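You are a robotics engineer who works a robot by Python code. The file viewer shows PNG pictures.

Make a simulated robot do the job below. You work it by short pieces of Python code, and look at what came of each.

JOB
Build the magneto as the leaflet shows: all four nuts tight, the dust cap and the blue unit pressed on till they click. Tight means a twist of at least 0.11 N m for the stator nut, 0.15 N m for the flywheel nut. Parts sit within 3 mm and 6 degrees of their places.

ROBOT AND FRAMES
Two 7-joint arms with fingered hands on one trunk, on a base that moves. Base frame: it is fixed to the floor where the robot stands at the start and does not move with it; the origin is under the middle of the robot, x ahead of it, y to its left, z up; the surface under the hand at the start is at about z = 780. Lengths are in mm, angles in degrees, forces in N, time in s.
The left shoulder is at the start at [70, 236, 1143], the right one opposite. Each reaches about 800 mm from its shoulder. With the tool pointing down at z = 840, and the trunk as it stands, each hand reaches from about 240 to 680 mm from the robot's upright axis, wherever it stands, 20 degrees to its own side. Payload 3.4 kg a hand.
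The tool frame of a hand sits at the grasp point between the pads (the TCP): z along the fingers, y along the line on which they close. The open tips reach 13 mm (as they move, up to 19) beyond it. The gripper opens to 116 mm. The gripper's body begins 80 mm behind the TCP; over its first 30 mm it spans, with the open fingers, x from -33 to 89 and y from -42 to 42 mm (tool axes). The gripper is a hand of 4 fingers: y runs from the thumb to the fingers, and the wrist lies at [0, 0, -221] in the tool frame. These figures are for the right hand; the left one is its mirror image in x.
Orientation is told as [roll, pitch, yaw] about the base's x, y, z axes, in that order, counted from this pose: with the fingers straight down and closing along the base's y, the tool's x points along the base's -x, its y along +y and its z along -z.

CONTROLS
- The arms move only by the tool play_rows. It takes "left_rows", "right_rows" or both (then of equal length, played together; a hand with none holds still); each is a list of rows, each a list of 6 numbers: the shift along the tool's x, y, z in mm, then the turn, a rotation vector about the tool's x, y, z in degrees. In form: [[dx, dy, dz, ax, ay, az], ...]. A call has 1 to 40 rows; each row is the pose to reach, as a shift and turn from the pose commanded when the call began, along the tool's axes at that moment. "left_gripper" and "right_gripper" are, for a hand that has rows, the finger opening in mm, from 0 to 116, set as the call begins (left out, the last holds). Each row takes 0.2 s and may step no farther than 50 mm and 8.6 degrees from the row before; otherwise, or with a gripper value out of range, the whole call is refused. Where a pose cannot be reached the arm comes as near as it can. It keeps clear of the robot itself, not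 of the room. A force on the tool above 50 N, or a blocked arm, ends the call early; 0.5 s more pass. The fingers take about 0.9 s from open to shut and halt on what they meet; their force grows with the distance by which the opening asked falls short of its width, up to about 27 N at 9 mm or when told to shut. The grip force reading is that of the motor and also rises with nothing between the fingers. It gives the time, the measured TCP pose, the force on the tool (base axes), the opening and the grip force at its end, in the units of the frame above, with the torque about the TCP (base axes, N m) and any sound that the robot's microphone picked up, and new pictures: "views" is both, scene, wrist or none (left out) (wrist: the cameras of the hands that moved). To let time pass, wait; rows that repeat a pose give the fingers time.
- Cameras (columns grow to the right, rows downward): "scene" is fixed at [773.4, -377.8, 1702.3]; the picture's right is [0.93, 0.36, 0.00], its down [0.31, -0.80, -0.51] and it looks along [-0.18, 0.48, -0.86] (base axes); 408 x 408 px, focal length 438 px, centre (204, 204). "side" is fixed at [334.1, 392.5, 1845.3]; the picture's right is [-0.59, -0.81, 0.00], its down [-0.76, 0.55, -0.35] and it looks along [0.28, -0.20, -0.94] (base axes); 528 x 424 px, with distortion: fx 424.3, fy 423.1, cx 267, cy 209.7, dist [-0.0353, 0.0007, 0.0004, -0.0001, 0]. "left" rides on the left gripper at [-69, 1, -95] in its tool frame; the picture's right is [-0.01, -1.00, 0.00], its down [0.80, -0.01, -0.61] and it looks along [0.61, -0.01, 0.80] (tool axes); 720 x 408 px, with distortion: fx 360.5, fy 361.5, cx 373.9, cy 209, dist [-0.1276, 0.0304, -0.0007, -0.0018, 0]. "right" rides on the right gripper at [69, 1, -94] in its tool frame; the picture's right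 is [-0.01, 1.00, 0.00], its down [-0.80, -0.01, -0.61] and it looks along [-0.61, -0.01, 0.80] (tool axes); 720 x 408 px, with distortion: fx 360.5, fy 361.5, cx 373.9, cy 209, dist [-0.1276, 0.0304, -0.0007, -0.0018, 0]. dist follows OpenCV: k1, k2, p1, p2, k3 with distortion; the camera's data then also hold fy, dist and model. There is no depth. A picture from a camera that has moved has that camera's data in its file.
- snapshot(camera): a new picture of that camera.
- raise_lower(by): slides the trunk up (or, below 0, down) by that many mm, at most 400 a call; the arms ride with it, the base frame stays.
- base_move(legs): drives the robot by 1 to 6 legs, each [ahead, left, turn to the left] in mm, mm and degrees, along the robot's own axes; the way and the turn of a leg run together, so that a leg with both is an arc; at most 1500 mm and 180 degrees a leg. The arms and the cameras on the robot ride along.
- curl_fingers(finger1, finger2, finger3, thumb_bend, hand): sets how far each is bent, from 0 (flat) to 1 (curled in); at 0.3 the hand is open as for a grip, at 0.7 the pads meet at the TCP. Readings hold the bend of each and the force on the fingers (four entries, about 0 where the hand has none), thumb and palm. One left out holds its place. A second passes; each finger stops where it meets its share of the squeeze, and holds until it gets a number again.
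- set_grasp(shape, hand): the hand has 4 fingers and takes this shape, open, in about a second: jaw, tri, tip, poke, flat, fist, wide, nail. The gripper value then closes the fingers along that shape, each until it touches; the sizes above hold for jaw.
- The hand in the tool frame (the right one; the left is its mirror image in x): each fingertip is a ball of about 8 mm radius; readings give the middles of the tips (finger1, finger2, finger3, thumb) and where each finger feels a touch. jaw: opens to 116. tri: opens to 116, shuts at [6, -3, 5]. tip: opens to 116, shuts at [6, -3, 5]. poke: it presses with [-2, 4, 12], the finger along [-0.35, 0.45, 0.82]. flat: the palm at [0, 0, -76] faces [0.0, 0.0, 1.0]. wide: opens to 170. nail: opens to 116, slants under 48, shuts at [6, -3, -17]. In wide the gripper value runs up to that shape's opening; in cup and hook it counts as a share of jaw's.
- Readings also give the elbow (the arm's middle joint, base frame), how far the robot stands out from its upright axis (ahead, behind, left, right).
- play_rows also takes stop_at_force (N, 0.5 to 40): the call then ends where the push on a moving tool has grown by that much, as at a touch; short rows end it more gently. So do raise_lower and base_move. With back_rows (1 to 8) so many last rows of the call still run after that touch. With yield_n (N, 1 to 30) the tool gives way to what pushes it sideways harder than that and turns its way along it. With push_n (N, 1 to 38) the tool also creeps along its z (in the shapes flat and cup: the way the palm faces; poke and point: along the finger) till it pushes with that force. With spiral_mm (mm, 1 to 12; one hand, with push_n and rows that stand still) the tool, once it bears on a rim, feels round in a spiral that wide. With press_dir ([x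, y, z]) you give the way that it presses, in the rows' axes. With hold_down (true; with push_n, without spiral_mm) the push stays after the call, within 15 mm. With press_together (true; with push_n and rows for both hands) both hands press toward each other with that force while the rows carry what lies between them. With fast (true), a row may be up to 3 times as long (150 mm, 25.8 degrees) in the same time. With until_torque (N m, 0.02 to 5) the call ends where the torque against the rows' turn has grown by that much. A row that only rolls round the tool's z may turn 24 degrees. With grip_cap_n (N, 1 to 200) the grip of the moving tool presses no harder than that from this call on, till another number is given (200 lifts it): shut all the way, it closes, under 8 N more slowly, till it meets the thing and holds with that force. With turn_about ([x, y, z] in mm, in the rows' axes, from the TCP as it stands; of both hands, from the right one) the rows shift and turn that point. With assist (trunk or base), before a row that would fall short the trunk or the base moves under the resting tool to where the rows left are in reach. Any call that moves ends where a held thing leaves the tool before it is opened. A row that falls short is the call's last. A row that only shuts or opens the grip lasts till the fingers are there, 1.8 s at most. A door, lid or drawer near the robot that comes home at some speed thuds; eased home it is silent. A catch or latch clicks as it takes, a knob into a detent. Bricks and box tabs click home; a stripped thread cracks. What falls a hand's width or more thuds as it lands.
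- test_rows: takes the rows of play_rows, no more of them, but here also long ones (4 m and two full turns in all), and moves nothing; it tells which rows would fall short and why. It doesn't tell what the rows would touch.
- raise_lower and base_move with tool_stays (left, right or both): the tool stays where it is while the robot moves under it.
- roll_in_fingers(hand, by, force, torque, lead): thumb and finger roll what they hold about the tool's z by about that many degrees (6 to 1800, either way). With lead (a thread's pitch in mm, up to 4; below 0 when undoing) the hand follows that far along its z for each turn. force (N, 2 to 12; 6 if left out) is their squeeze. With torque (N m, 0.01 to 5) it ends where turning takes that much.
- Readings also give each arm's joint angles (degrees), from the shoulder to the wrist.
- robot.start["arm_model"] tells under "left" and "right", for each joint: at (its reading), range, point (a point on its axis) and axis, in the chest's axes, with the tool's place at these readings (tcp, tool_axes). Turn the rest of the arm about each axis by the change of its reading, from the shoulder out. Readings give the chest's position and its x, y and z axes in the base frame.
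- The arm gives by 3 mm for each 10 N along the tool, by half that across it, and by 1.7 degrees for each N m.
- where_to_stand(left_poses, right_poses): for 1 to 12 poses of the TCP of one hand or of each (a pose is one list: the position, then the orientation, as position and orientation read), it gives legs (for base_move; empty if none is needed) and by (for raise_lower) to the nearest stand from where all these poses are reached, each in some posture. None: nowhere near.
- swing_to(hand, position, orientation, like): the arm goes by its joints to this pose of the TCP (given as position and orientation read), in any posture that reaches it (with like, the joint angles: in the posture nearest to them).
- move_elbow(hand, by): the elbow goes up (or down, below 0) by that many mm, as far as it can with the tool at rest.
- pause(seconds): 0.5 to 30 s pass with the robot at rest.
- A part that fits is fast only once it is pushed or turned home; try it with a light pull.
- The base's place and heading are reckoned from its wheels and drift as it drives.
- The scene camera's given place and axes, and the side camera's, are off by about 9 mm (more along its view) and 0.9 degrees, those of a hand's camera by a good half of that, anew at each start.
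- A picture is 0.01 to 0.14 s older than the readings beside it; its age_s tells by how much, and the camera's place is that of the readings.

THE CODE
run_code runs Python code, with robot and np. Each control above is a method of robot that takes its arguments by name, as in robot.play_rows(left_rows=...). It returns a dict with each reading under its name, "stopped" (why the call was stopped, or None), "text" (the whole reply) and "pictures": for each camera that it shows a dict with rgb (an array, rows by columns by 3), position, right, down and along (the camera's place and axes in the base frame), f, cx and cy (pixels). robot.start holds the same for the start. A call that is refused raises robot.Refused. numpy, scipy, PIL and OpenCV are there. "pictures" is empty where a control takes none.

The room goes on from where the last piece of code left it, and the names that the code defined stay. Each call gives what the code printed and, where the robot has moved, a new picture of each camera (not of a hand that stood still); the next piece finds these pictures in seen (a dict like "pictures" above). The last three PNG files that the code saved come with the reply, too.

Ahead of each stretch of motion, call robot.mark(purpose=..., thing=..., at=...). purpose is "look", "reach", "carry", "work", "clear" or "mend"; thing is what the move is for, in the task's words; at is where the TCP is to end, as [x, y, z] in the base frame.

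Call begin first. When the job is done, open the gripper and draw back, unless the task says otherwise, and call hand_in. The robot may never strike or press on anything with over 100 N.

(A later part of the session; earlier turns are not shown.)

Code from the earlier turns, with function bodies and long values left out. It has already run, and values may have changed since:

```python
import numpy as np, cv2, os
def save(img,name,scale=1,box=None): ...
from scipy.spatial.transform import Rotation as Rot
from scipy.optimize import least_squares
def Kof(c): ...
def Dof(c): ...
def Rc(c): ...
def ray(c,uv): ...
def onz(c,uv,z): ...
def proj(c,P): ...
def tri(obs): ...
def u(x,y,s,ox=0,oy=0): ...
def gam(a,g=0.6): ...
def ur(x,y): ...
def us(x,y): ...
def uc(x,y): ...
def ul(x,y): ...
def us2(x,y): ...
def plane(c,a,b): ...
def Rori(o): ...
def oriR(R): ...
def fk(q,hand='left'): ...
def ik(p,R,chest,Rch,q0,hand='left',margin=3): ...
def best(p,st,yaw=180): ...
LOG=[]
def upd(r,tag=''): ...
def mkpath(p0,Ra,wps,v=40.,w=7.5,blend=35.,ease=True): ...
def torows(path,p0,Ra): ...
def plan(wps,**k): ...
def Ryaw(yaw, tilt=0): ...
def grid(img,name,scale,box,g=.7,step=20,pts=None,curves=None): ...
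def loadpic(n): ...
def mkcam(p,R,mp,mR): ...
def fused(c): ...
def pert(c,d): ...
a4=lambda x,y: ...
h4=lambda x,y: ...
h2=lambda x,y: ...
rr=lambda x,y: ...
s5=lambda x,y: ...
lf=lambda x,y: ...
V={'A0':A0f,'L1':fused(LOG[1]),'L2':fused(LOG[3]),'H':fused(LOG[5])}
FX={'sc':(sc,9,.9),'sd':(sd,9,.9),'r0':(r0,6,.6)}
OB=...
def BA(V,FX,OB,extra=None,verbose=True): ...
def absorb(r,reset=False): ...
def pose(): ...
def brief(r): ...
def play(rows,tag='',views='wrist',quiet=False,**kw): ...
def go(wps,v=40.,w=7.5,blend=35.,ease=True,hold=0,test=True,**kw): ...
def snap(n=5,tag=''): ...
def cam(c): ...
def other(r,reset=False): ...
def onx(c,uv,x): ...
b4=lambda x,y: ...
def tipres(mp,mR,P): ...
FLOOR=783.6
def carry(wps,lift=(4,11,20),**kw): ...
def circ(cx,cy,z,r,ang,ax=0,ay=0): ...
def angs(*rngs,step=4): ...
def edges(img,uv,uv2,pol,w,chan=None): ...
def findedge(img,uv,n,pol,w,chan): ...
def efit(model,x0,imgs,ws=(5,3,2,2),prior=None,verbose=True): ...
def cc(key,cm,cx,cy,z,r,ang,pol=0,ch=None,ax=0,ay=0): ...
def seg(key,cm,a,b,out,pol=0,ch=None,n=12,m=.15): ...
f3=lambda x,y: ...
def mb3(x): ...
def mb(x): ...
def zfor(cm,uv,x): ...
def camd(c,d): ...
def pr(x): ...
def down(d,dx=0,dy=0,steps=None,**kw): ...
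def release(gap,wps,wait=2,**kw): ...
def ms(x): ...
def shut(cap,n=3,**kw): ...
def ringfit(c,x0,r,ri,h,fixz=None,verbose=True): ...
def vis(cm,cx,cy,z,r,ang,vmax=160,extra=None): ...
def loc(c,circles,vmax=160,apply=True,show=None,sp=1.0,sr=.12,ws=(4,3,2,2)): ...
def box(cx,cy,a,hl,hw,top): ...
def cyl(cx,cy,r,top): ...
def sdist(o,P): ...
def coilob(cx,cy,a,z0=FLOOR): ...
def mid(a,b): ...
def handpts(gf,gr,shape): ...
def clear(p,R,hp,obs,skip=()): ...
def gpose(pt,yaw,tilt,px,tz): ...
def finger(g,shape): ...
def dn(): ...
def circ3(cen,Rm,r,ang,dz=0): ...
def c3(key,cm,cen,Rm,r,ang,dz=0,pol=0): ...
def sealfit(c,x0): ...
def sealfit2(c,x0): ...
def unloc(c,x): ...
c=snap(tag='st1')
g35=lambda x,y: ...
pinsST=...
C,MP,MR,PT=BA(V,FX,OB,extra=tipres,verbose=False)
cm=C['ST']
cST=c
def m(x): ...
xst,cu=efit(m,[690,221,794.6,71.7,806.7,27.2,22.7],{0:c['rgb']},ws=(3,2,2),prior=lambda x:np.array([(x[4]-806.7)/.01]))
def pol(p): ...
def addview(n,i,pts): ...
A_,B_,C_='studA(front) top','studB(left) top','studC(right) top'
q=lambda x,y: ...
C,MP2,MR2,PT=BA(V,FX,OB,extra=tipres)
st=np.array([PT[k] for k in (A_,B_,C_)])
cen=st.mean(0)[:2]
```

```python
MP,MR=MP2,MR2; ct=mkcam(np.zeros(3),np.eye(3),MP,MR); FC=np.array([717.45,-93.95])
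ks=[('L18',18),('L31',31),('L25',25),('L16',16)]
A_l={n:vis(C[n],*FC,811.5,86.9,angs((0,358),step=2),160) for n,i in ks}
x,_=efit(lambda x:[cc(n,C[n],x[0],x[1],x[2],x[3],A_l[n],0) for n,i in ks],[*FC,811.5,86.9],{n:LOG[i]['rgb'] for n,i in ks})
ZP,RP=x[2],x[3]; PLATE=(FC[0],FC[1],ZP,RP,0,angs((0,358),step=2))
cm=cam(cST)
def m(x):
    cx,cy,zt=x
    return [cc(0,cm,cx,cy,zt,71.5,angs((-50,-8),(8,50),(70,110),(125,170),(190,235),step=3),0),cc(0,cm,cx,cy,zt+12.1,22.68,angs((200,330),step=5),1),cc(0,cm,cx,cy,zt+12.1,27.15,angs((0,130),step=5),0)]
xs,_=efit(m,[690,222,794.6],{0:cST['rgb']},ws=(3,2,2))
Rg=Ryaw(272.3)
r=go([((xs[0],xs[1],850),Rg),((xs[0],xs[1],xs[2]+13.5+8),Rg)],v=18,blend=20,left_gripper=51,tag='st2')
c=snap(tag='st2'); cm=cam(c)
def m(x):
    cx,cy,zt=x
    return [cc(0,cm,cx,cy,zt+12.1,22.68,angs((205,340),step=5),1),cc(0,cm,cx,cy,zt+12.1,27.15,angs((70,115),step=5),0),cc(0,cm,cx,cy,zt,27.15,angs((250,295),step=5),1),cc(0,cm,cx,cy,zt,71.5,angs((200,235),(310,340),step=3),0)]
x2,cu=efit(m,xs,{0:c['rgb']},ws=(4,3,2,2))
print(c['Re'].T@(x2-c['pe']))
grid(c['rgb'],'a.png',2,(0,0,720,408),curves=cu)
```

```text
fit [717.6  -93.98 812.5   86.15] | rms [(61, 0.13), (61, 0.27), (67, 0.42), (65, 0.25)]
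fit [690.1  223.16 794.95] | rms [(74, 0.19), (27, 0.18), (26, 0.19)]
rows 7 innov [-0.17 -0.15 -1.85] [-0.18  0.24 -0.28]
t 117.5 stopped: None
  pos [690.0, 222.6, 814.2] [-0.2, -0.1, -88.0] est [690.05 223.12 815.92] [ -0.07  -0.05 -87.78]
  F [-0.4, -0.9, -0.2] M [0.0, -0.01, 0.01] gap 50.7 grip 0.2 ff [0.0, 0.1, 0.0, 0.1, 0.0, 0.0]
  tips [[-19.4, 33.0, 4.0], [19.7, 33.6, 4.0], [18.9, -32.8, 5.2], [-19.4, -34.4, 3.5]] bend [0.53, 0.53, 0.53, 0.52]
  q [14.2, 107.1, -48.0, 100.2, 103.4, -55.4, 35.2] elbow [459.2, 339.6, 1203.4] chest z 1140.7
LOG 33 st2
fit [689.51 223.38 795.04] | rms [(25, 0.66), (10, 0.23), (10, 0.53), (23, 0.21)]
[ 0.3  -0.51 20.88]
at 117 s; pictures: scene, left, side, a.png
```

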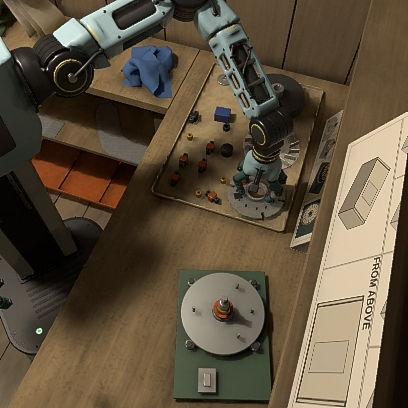

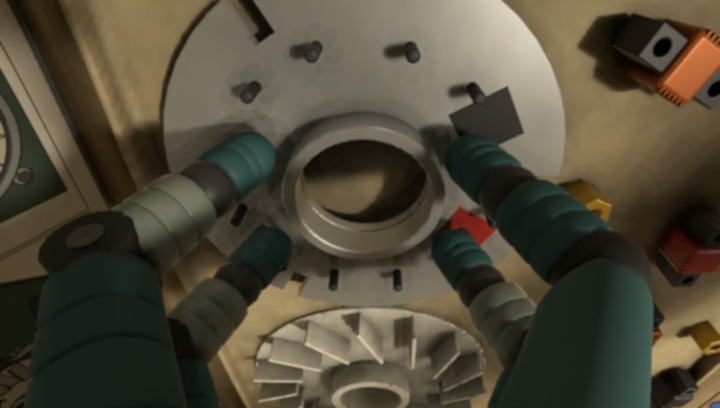

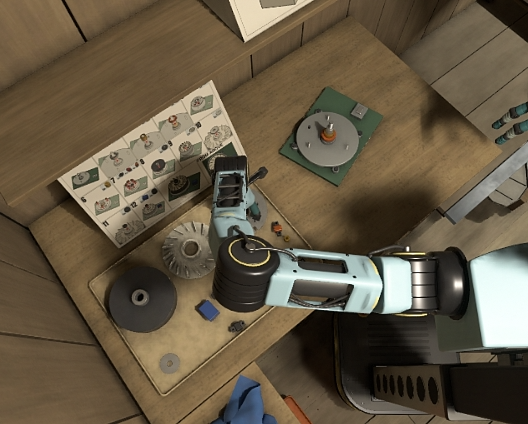

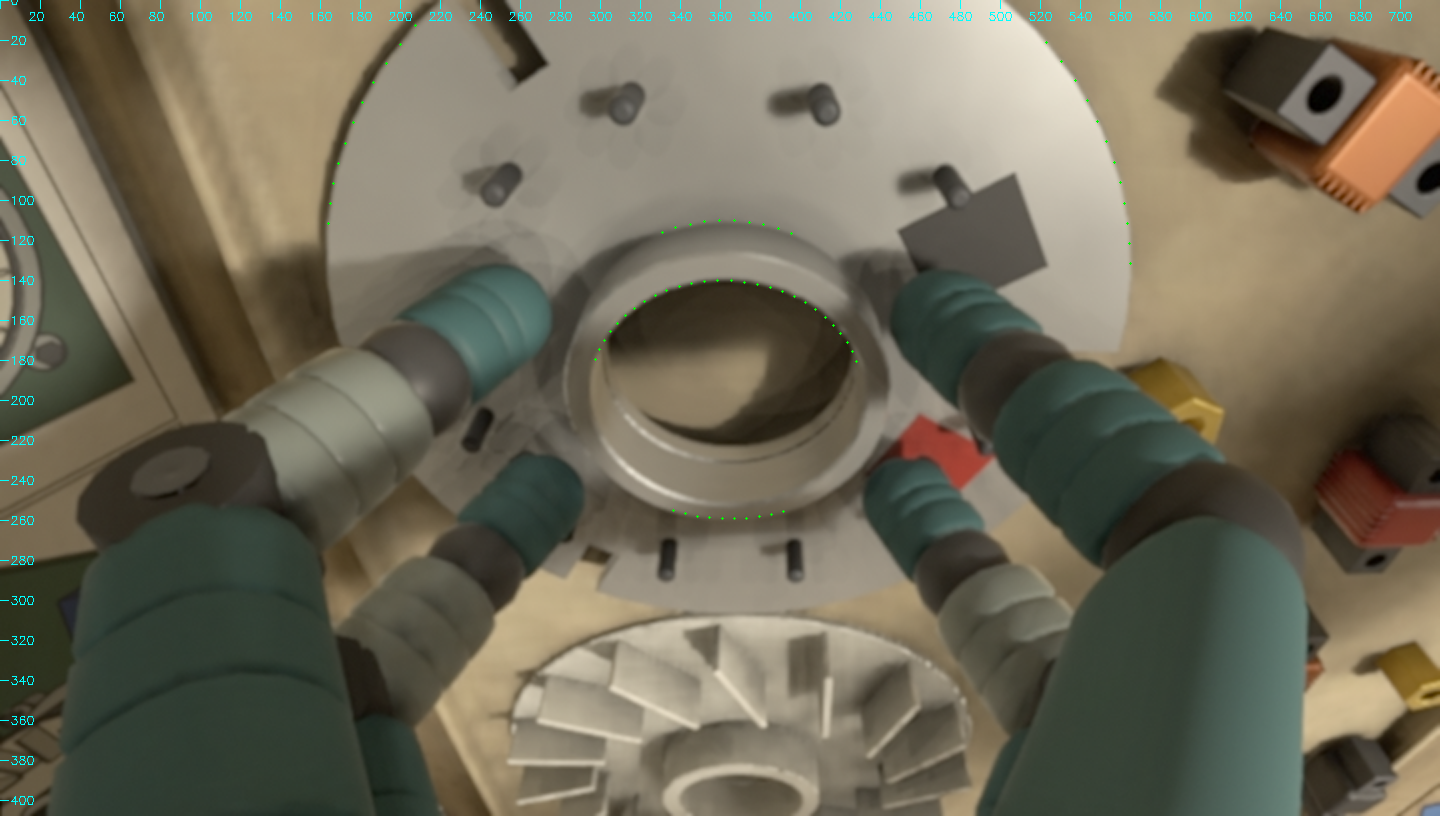

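```python
d=pose()[1]@[.3,-.5,0]
r=down(9,dx=d[0],dy=d[1],steps=[2,2.5,2,1],stop_at_force=3,tag='st3',views='none')
r=play([[0,0,0,0,0,0]],left_gripper=26,grip_cap_n=22,tag='st4',views='none')
robot.mark(purpose='carry',thing='stator plate',at=[717.5,-94,836])
r=play([[0,0,-z,0,0,0] for z in (3,8,15,22,25)],tag='st5')
c=snap(tag='st5')
grid(c['rgb'],'a.png',2,(0,0,720,408))
```

```text
rows 6 innov [ 0.56 -0.    3.18] [-0.06  0.13 -0.22]
t 119.0 stopped: stopped in row 5 (left hand): the force on the tool changed by as much as was asked; the commanded pose now lies on the row's line, as far along as the tool got
  pos [690.1, 223.4, 810.1] [-0.2, -0.1, -88.0] est [690.1 223.4 810.1] [ -0.2  -0.1 -88. ]
  F [-0.8, -0.2, 0.3] M [-0.03, 0.0, 0.0] gap 51.4 grip 0.1 ff [0.2, 0.0, 0.1, 0.0, 0.0, 0.1]
  tips [[-19.4, 33.0, 4.0], [19.7, 33.6, 4.0], [19.4, -34.7, 3.6], [-19.4, -34.4, 3.5]] bend [0.53, 0.53, 0.52, 0.52]
  q [14.0, 106.5, -48.2, 99.9, 102.9, -55.0, 35.4] elbow [464.6, 340.0, 1200.9] chest z 1140.7
  * stopped in row 5 (left hand) the force on the tool changed by as much as was asked; the commanded pose now lies on the row's line, as far along as the tool got
rows 1 innov [ 0.2 -0.1 -0.3] [ 0.  -0.1  0. ]
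t 120.0 stopped: None
  pos [690.3, 223.3, 809.8] [-0.1, -0.1, -88.0] est [690.2  223.35 809.95] [ -0.15  -0.1  -88.  ]
  F [0.7, -0.2, -0.4] M [-0.03, -0.11, -0.02] gap 38.8 grip 15.7 ff [16.9, 12.2, 12.1, 0.1, 11.9, 0.0]
  tips [[-18.6, 27.0, 4.1], [18.9, 24.9, 4.3], [19.3, -24.9, 3.7], [-19.8, -25.8, 2.9]] bend [0.58, 0.59, 0.58, 0.56]
  q [13.9, 106.5, -48.3, 100.0, 102.8, -54.8, 35.4] elbow [464.6, 340.0, 1200.9] chest z 1140.7
  * left_mean force [-0.33, -0.42, 0.61]
  * left_touch [[-14.9, 23.5, 5.6], [15.0, 21.0, 3.6], [14.9, -21.7, 3.7], [-16.0, -21.8, 4.1]]
  * right_mean force [0.11, -0.29, -0.12]
rows 5 innov [-0.39  0.01  0.29] [-0.09  0.05  0.01]
t 121.4 stopped: None
  pos [689.2, 224.2, 835.5] [-0.2, -0.1, -88.0] est [690.07 223.4  835.09] [ -0.18  -0.14 -88.  ]
  F [0.1, 0.2, -2.4] M [-0.02, 0.03, 0.03] gap 38.6 grip 21.8 ff [19.2, 17.4, 19.0, 0.0, 17.1, 0.0]
  tips [[-18.6, 27.0, 4.1], [19.1, 25.0, 4.0], [19.3, -24.9, 3.7], [-19.8, -25.8, 2.9]] bend [0.58, 0.59, 0.59, 0.56]
  q [15.8, 109.8, -47.8, 101.6, 105.6, -57.0, 34.5] elbow [458.4, 343.9, 1216.5] chest z 1140.7
  * left_touch [[-15.0, 23.6, 5.0], [14.6, 20.7, 4.3], [14.6, -22.1, 4.0], [-15.6, -22.7, 2.1]]
LOG 34 st5
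at 121 s; pictures: scene, left, side, a.png
```

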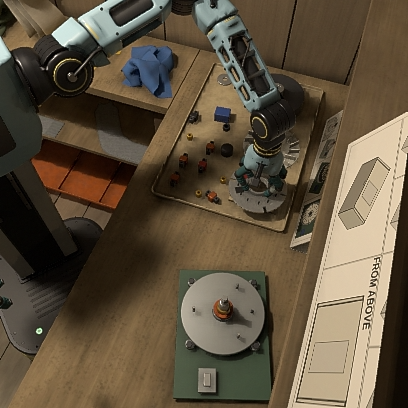

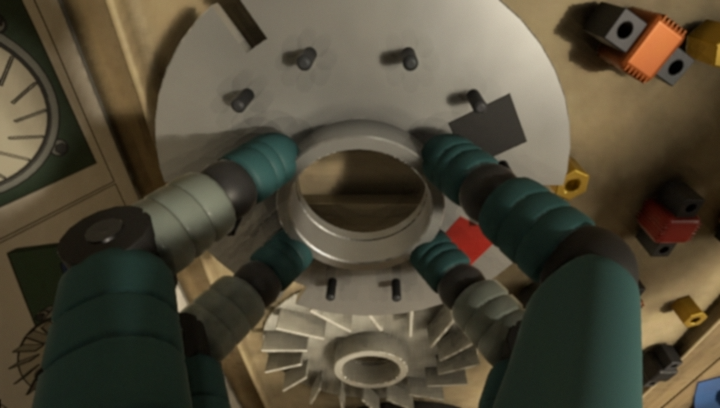

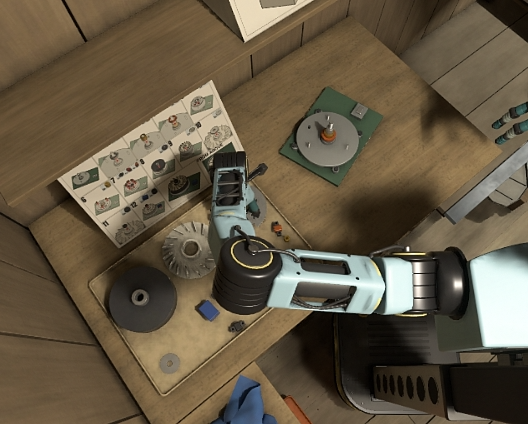

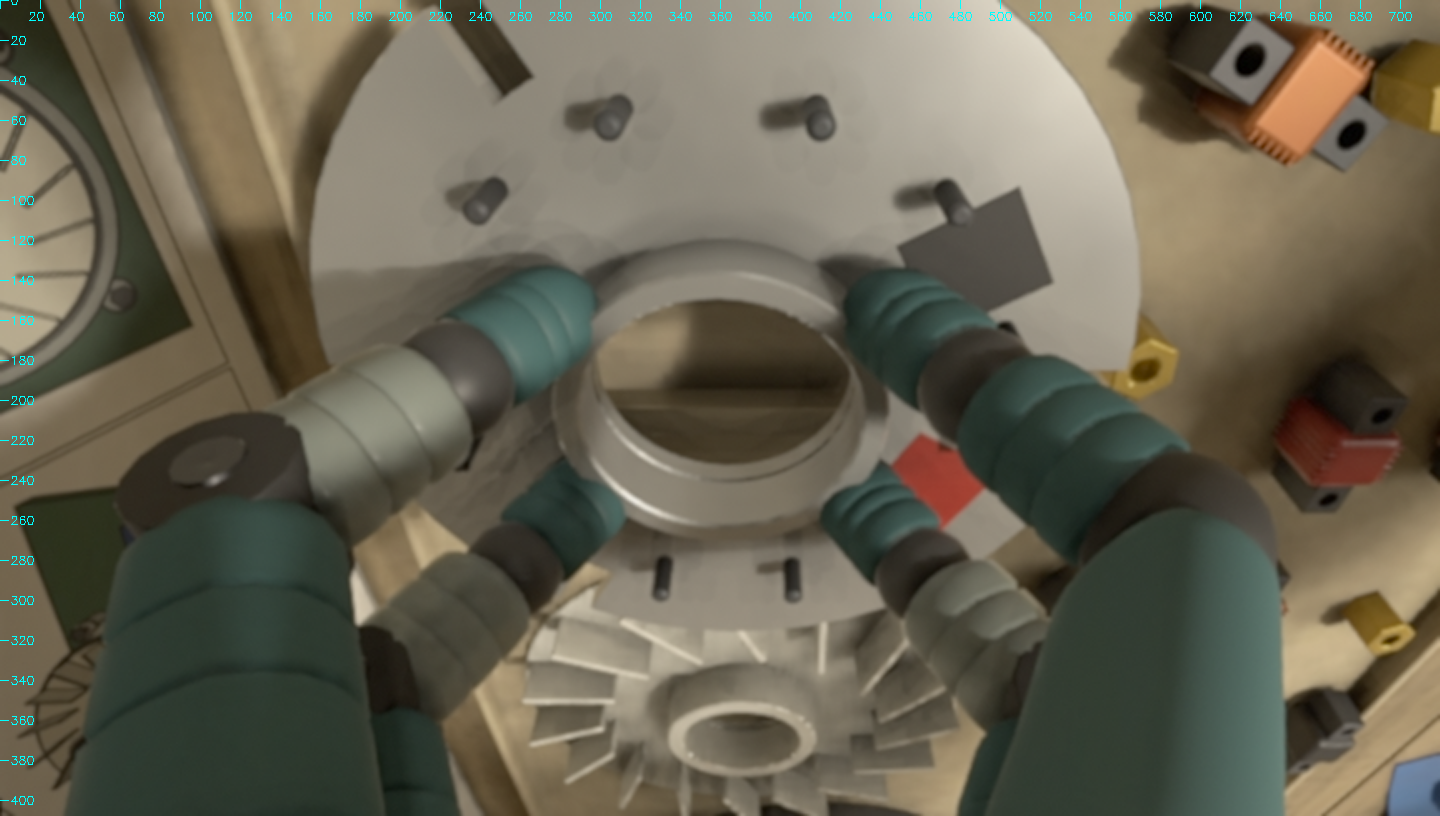

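```python
def RT(cen,eul): # part frame (z up, x = slot direction) -> tool frame; eul about the tool axes after the flip
    return np.asarray(cen),Rot.from_euler('zyx',eul,degrees=True).as_matrix()@np.diag([1.,-1,-1])
PINS=np.array([[48.7*np.cos(np.radians(30+60*k+s*16.4)),48.7*np.sin(np.radians(30+60*k+s*16.4)),8.5] for k in range(6) for s in (-1,1)])
def sg(key,cm,cen,Rm,a,b,out,pol=0,n=8,mm=.12):
    t=np.linspace(mm,1-mm,n)[:,None]; P=np.asarray(a,float)*(1-t)+np.asarray(b,float)*t
    return (key,proj(cm,cen+P@Rm.T),proj(cm,cen+(P+.3*np.asarray(out,float))@Rm.T),pol,None)
def Rz(a): return Rot.from_euler('z',a,degrees=True).as_matrix()
def statfit(c,x0):
    def m(x):
        cen,Rm=RT(x[:3],x[3:6]); L=[c3(0,ct,cen,Rm,22.68,angs((35,145),step=5),12.1,1),c3(0,ct,cen,Rm,27.15,angs((250,290),step=5),12.1),c3(0,ct,cen,Rm,27.15,angs((70,110),step=5),0,1),
           c3(0,ct,cen,Rm,71.5,angs((8,52),(128,165),(255,290),step=3))]
        for k,(r0,r1) in enumerate([(37.8,56.4)]):
            Rk=Rm@Rz(30); L+=[sg(0,ct,cen,Rk,(56.4,-8.7,0),(56.4,8.7,0),(1,0,0),1),sg(0,ct,cen,Rk,(38,8.7,0),(44,8.7,0),(0,1,0),1),sg(0,ct,cen,Rk,(50,8.7,0),(56,8.7,0),(0,1,0),1),sg(0,ct,cen,Rk,(50,-8.7,0),(56,-8.7,0),(0,-1,0),1)]
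        for i in (1,2,3,4,8,9):
            L.append(c3(0,ct,cen+Rm@PINS[i],Rm,2.0,angs((210,330),step=30),0,1))
        return L
    return efit(m,x0,{0:c['rgb']},ws=(4,3,2,2))
xs,cu=statfit(c,[0,0,15,-90,0,0])
grid(c['rgb'],'a.png',3,(140,0,600,330),curves=cu)
```

```text
fit [  0.91   0.11  15.61 -90.89   0.08   0.06] | rms [(19, 1.03), (5, 0.51), (9, 0.15), (38, 0.29), (8, 0.85), (8, 0.12), (8, 0.11), (2, 0.58), (5, 1.49), (5, 0.81), (5, 0.39), (5, 1.06), (2, 1.25)]
at 121 s; pictures: a.png
```

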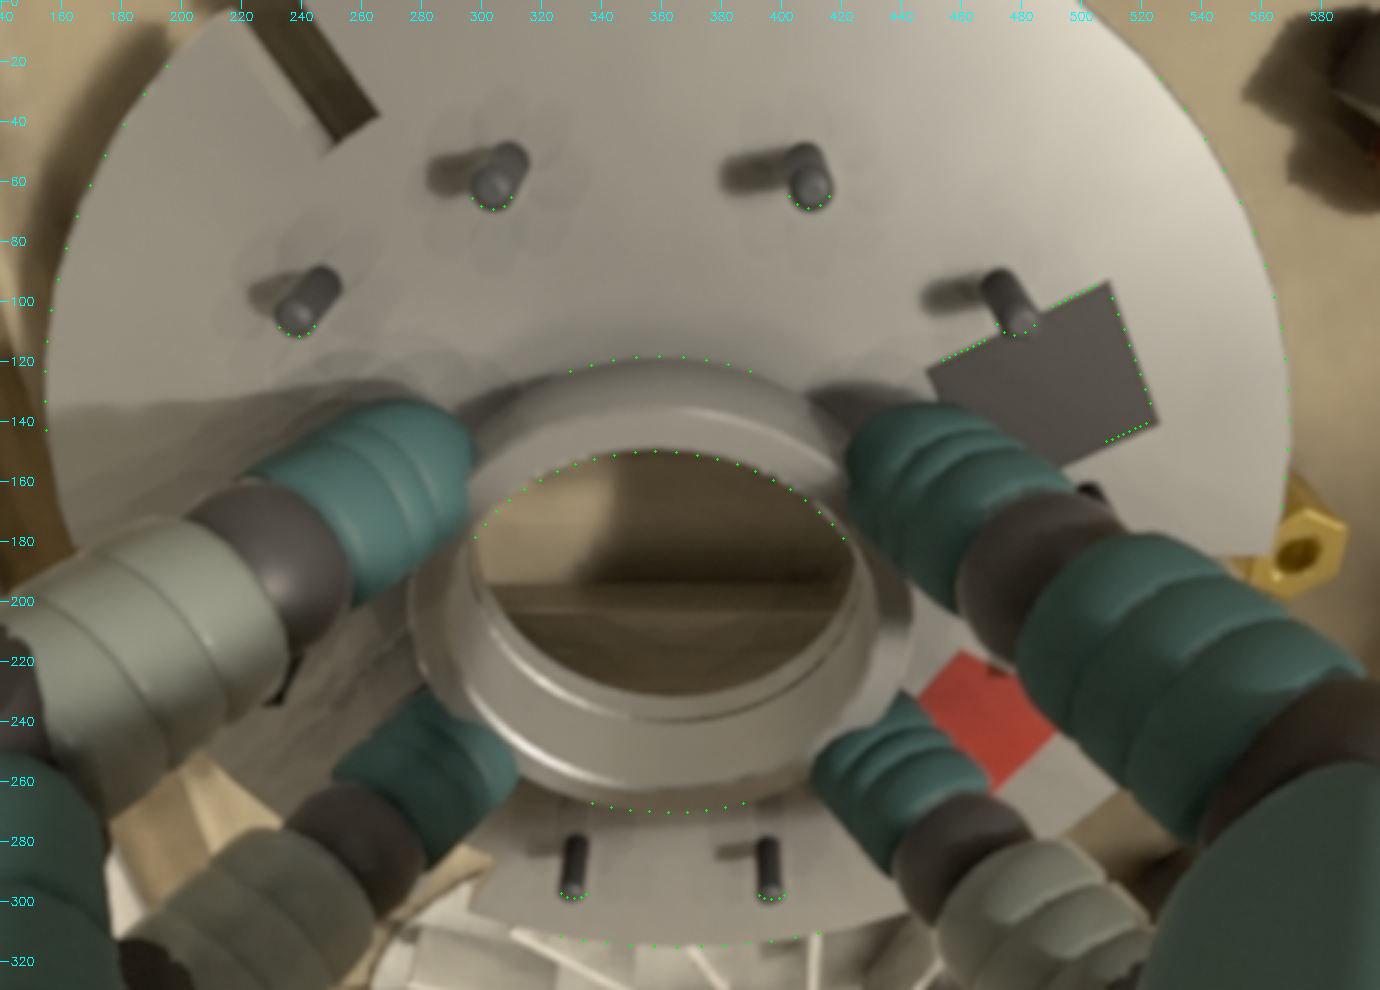

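```python
def statpnp(uvs,x0):
    def f(x):
        cen,Rm=RT(x[:3],x[3:6]); P=PINS[[1,2,3,4,8,9]].copy(); P[:,2]=x[6]
        return np.r_[(proj(ct,cen+P@Rm.T)-uvs).ravel(),(x[2]-x0[2])*3,(x[4:6]-x0[4:6])*3]
    r=least_squares(f,np.r_[x0,8.5]); print(r.x,r.fun.round(1)); return r.x
q=lambda x,y:u(x,y,3,140,0)
xp=statpnp(np.array([q(1017,318),q(811,190),q(492,188),q(297,315),q(573,891),q(771,893)]),xs)
cen,Rm=RT(xs[:3],np.r_[(xs[3]+xp[3])/2,xs[4:6]])
def azim(v): return np.degrees(np.arctan2(v[1],v[0]))%360
yw=290+(200.1-azim(Ryaw(290)@Rm[:,0])); Rp=Ryaw(yw); tg=np.r_[FC,0]-Rp@[cen[0],cen[1],0]; print(yw,tg)
p0,Ra=pose()
r=go([((p0[0],p0[1]-15,900),Ra),((708,30,935),Ryaw(284)),((tg[0],tg[1],935),Rp),((tg[0],tg[1],905),Rp),((tg[0],tg[1],864),Rp)],v=30,blend=25,tag='st6')
c=snap(tag='st6')
xs2,cu=statfit(c,xs)
cm=cam(c)
grid(c['rgb'],'a.png',3,(120,0,600,408),curves=cu+[proj(cm,circ(*PT[C_],3,angs((0,360),step=30))),proj(cm,circ(*FC,894.7,4.82,angs((0,360),step=30))),proj(cm,circ(*FC,848.7,13.1,angs((0,360),step=10))),proj(cm,circ(*FC,ZP,RP,angs((0,360),step=4)))])
```

```text
[  1.23   0.08  15.61 -90.67   0.2    0.14   8.46] [ 0.2  0.1 -0.  -0.6  0.3  0.1 -0.2  0.7 -0.4 -0.2 -0.1 -0.3  0.   0.3  0.2]
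289.3215938622242 [717.65 -94.84   0.  ]
rows 17 innov [ 0.92  0.71 -0.09] [ 0.19 -0.01  0.29]
t 125.3 stopped: None
  pos [717.9, -94.1, 863.9] [0.1, 0.2, -70.4] est [718.02 -94.56 863.96] [  0.03   0.07 -70.56]
  F [0.8, -0.2, -2.4] M [0.0, -0.03, 0.02] gap 38.4 grip 21.6 ff [21.5, 20.4, 20.6, 0.1, 19.2, 0.0]
  tips [[-19.5, 25.2, 4.3], [18.8, 24.1, 2.5], [19.3, -24.9, 3.7], [-18.9, -24.6, 3.3]] bend [0.58, 0.6, 0.59, 0.56]
  q [-61.3, 142.4, 33.3, 81.6, 122.1, -59.2, 79.6] elbow [558.8, 125.9, 1229.3] chest z 1140.8
  * left_touch [[-14.3, 21.5, 4.0], [15.0, 20.6, 3.7], [15.1, -21.3, 3.8], [-15.5, -21.9, 2.7]]
LOG 35 st6
fit [  0.73   0.06  15.14 -90.74   0.25  -0.51] | rms [(23, 0.18), (2, 0.46), (2, 0.79), (27, 0.37), (8, 0.23), (8, 0.04), (8, 0.09), (2, 1.53), (3, 1.29), (5, 1.05), (4, 1.11), (3, 1.2)]
at 125 s; pictures: scene, left, side, a.png
```

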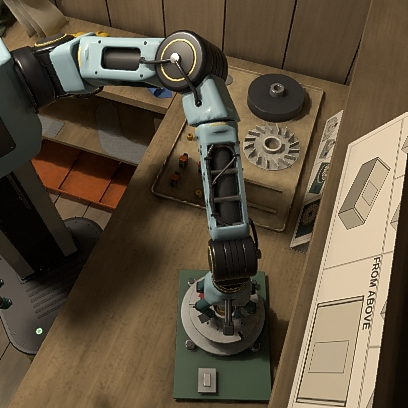

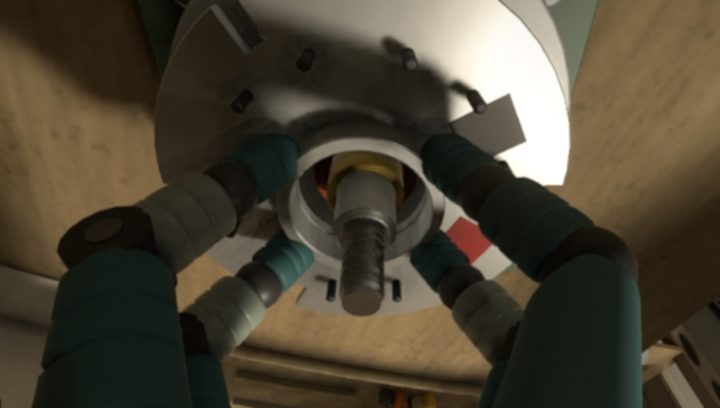

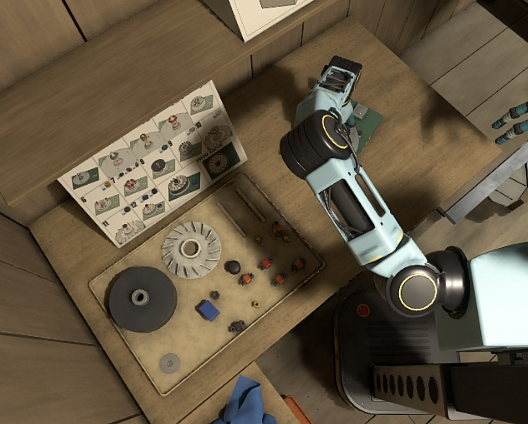

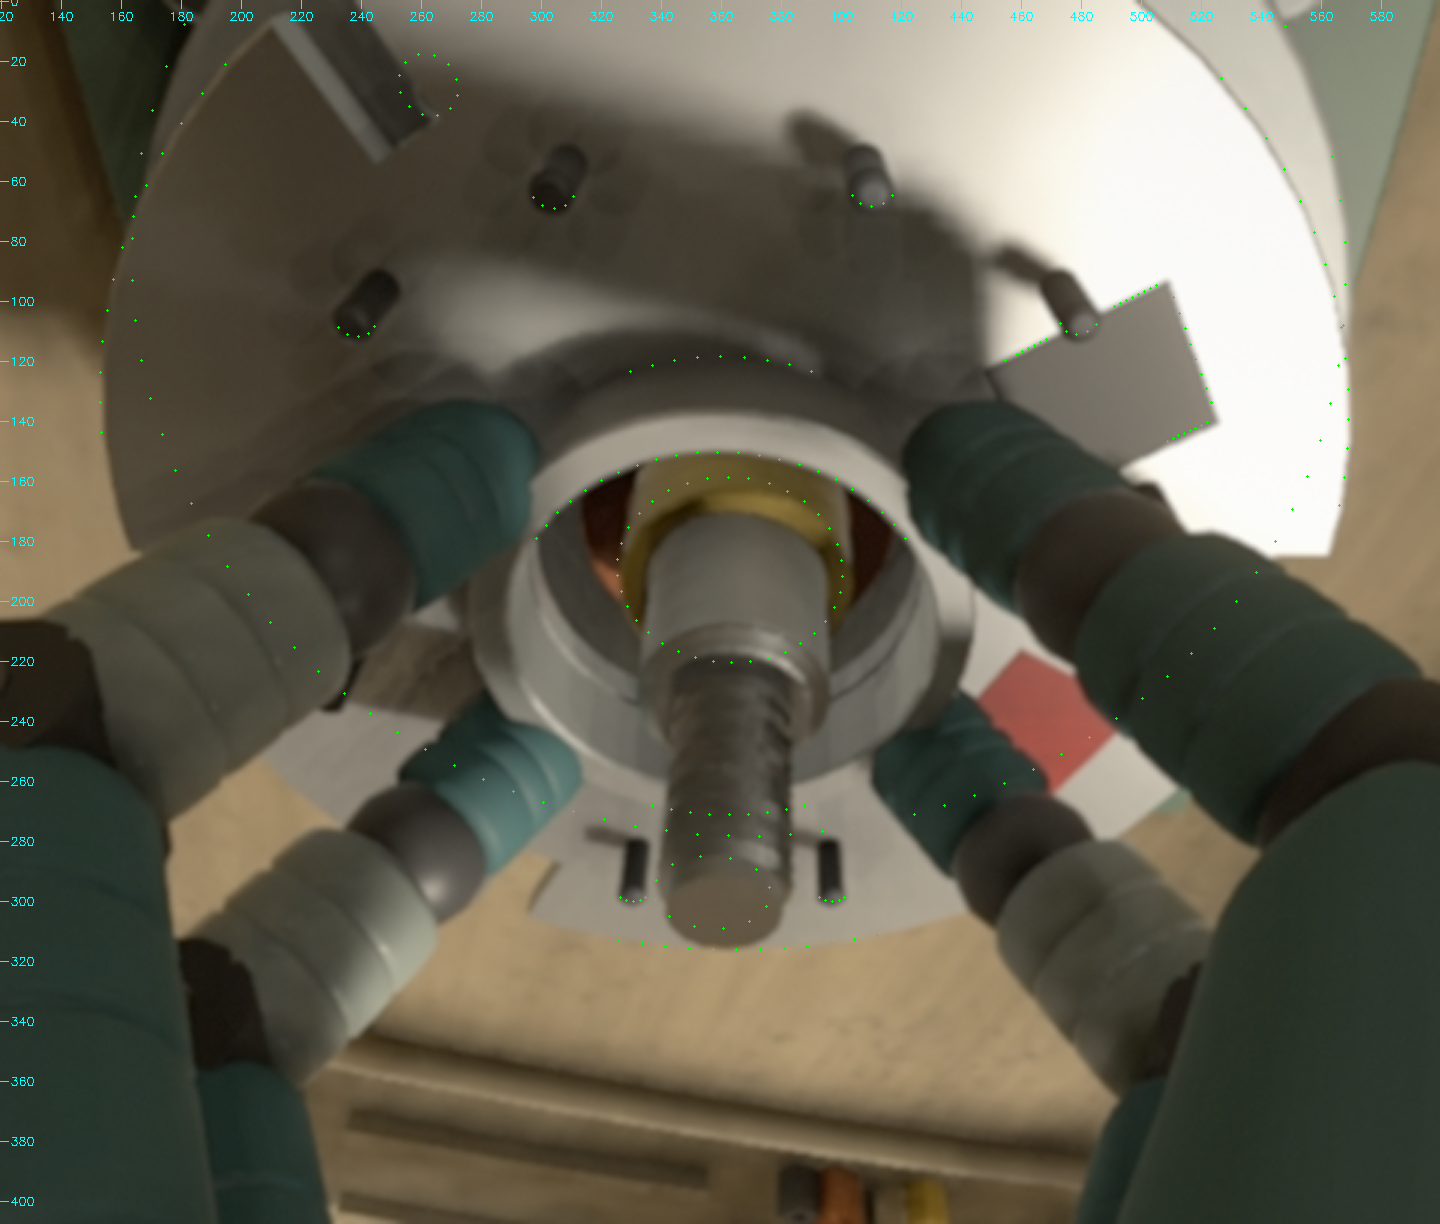

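```python
ap=np.r_[vis(cm,*PLATE[:4],angs((200,270),step=1.5),62),vis(cm,*PLATE[:4],angs((300,360),step=1.5),48)]; print(ap)
def m(x):
    a_=camd(c,x[:6]); return [cc(0,a_,*PLATE[:4],ap,0),cc(0,a_,*FC,894.7,4.82,angs((109-80,109+80),step=10),0),cc(0,a_,*FC,x[6],13.1,np.r_[angs((195,215),(5,25),step=5)],0),cc(0,a_,*FC,x[6],10.0,angs((250,330),step=8),0)]
x,cu=efit(m,[0,-1,-.7,0,0,0,848.7],{0:c['rgb']},ws=(4,3,2,2),prior=lambda x:np.r_[x[:3]/1.2,x[3:6]/.1,(x[6]-848.7)/.7]*.6)
grid(c['rgb'],'a.png',3,(120,0,600,408),curves=cu)
xp=statpnp(np.array([q_ for q_ in [u(1081,318,3,120,0),u(871,190,3,120,0),u(552,190,3,120,0),u(356,317,3,120,0),u(633,893,3,120,0),u(831,895,3,120,0)]]),xs)
print(c['pe']+x[:3]+c['Re']@xs[:3],c['pe']+x[:3]+c['Re']@xs2[:3], azim(c['Re']@Rm[:,0]))
```

```text
[225.5 227.  228.5 230.  231.5 233.  234.5 236.  237.5 239.  240.5 340.5 342.  343.5 345.  346.5 348.  349.5 351. ]
fit [  1.41  -1.54  -0.67  -0.01   0.31   0.01 846.76] | rms [(19, 0.12), (17, 0.07), (1, 1.74), (11, 0.21)]
[  1.13  -0.01  15.61 -90.71   0.16   0.12   8.95] [-0.4  0.4  0.4 -0.4  0.1 -0.3 -0.2  0.6 -0.2 -0.1  0.3 -0.2  0.   0.2  0.2]
[719.22 -95.19 847.68] [719.24 -95.37 848.15] 200.2148064150166
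at 125 s; pictures: a.png
```

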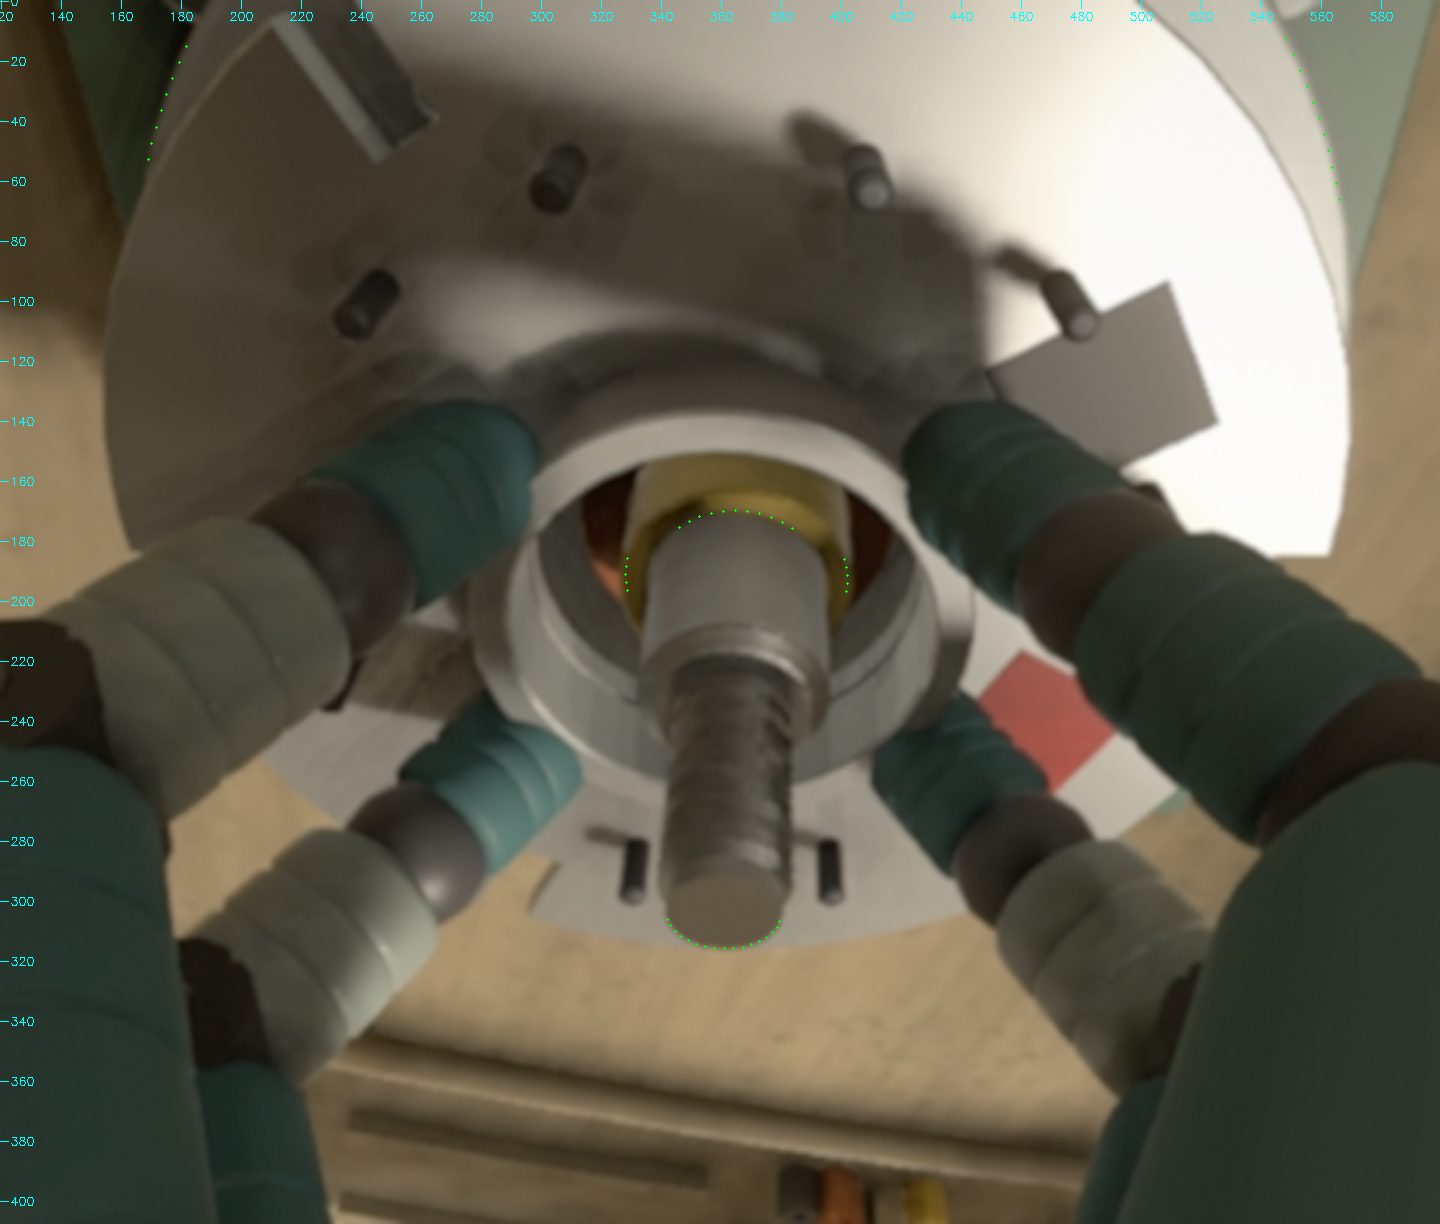

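```python
d=pose()[1]@[1.0,-1.2,0]
r=down(33,dx=d[0],dy=d[1],steps=[1.5,2,2,1.5,1.5,2,3,3,3,3,3,2,1.5],stop_at_force=4,tag='st7')
c=snap(tag='st7')
grid(c['rgb'],'a.png',3,(120,0,600,408))
```

```text
rows 16 innov [0.87 0.02 7.32] [0.15 0.02 0.12]
t 128.5 stopped: stopped in row 13 (left hand): the force on the tool changed by as much as was asked; the commanded pose now lies on the row's line, as far along as the tool got
  pos [718.0, -92.8, 838.0] [0.1, 0.2, -70.4] est [717.43 -94.   838.28] [  0.06   0.21 -70.44]
  F [0.3, 3.0, -2.5] M [0.06, 0.01, 0.01] gap 38.7 grip 22.2 ff [23.5, 22.7, 23.7, 0.0, 19.9, 0.0]
  tips [[-19.5, 25.2, 4.3], [18.8, 22.9, 3.4], [19.3, -24.9, 3.7], [-18.9, -24.6, 3.3]] bend [0.59, 0.6, 0.59, 0.56]
  q [-64.5, 143.1, 33.0, 80.8, 121.4, -56.4, 79.9] elbow [561.4, 120.1, 1218.1] chest z 1140.8
  * left_touch [[-16.7, 21.7, 3.7], [15.4, 20.0, 3.1], [16.2, -21.4, 3.8], [-15.7, -22.6, 2.0]]
  * stopped in row 13 (left hand) the force on the tool changed by as much as was asked; the commanded pose now lies on the row's line, as far along as the tool got
LOG 36 st7
at 128 s; pictures: scene, left, side, a.png
```

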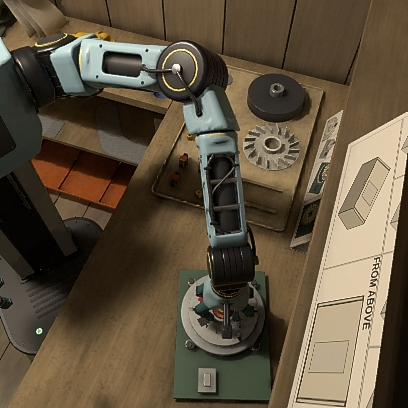

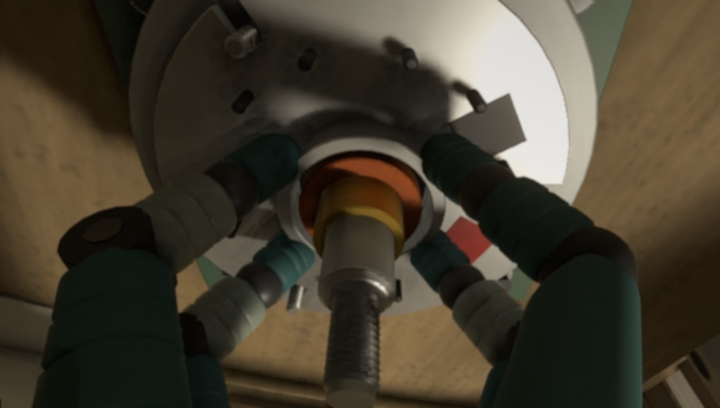

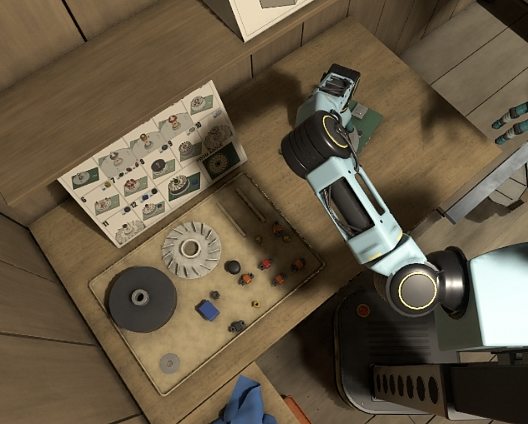

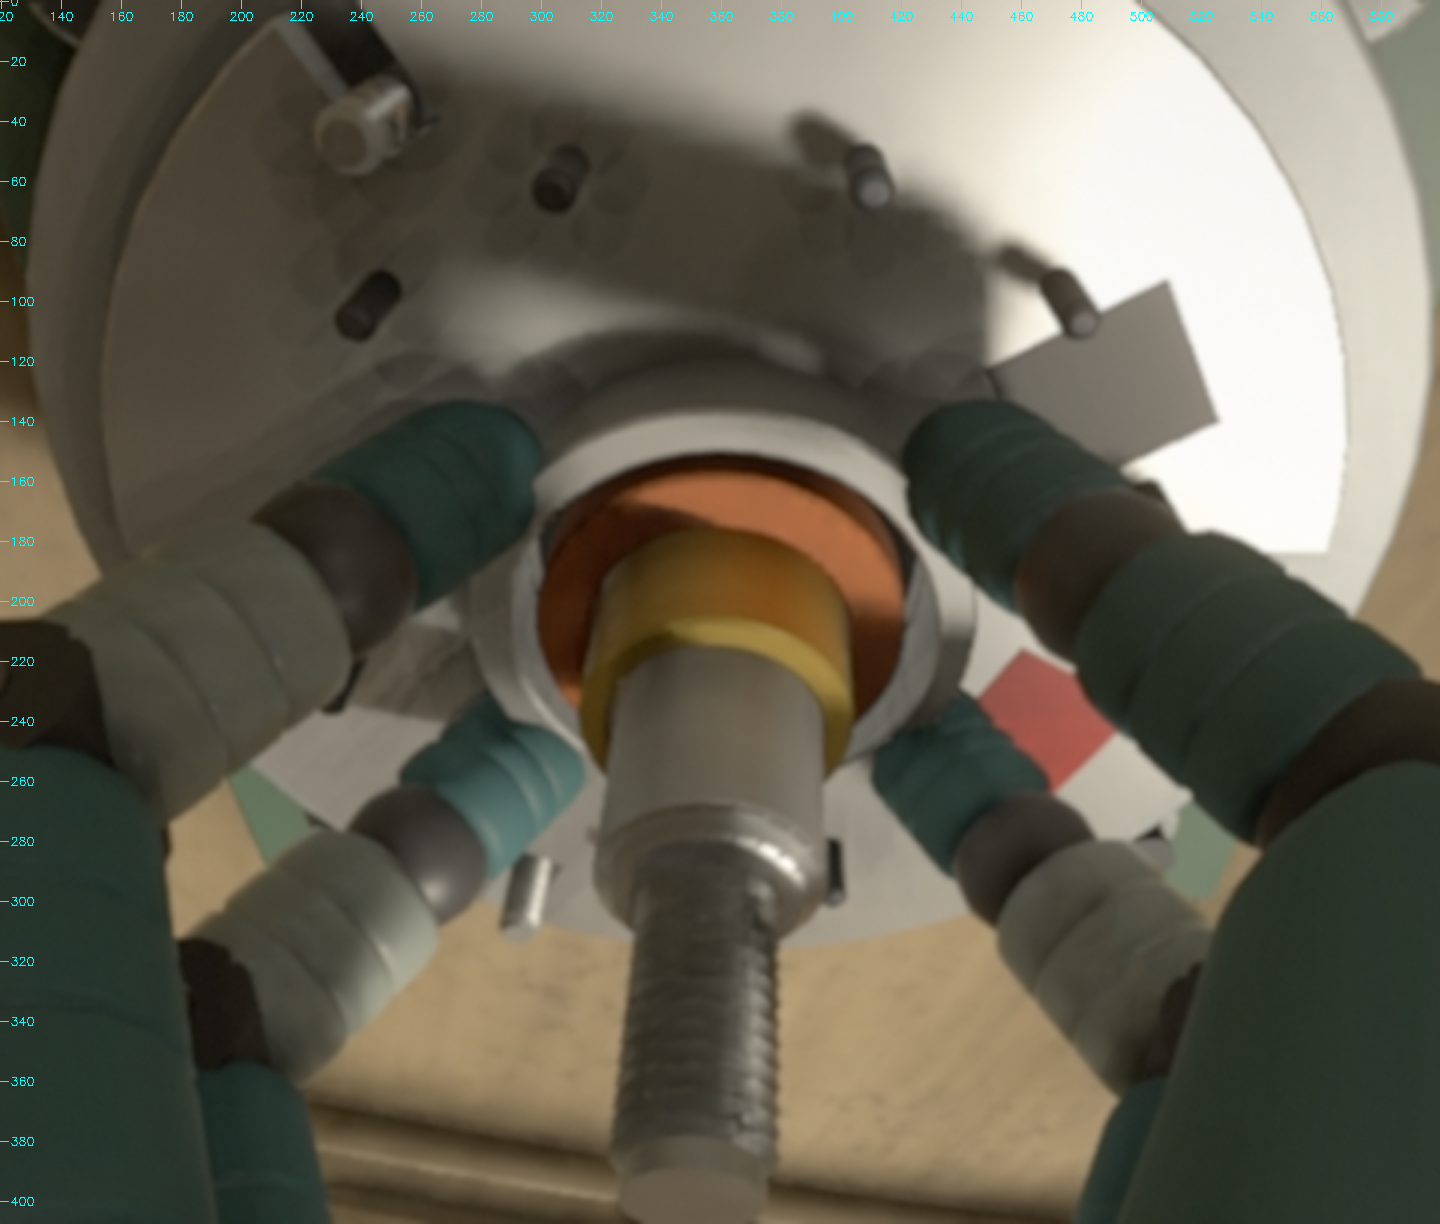

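```python
r=down(8,dx=0,dy=.7,steps=[1.5,2,1.5,1],stop_at_force=7,tag='st8')
c=snap(tag='st8')
grid(c['rgb'],'a.png',3,(120,0,600,408))
```

```text
rows 6 innov [ 0.06 -0.8   1.71] [-0.27  0.07  0.14]
t 130.3 stopped: None
  pos [717.5, -94.0, 832.1] [-0.1, 0.0, -70.3] est [717.46 -93.7  831.14] [ -0.02   0.1  -70.37]
  F [0.5, -0.1, 0.1] M [-0.06, 0.08, 0.04] gap 38.1 grip 22.1 ff [23.6, 22.9, 24.8, 0.1, 23.0, 0.1]
  tips [[-19.5, 25.2, 4.3], [18.8, 22.9, 3.4], [19.3, -24.9, 3.7], [-18.7, -26.3, 4.6]] bend [0.59, 0.6, 0.59, 0.56]
  q [-65.6, 143.0, 33.1, 80.4, 121.4, -55.6, 79.7] elbow [564.2, 118.3, 1212.4] chest z 1140.8
  * left_touch [[-15.1, 21.9, 4.1], [14.7, 19.6, 3.1], [15.9, -21.4, 4.0], [-15.7, -21.7, 3.5]]
LOG 37 st8
at 130 s; pictures: scene, left, side, a.png
```

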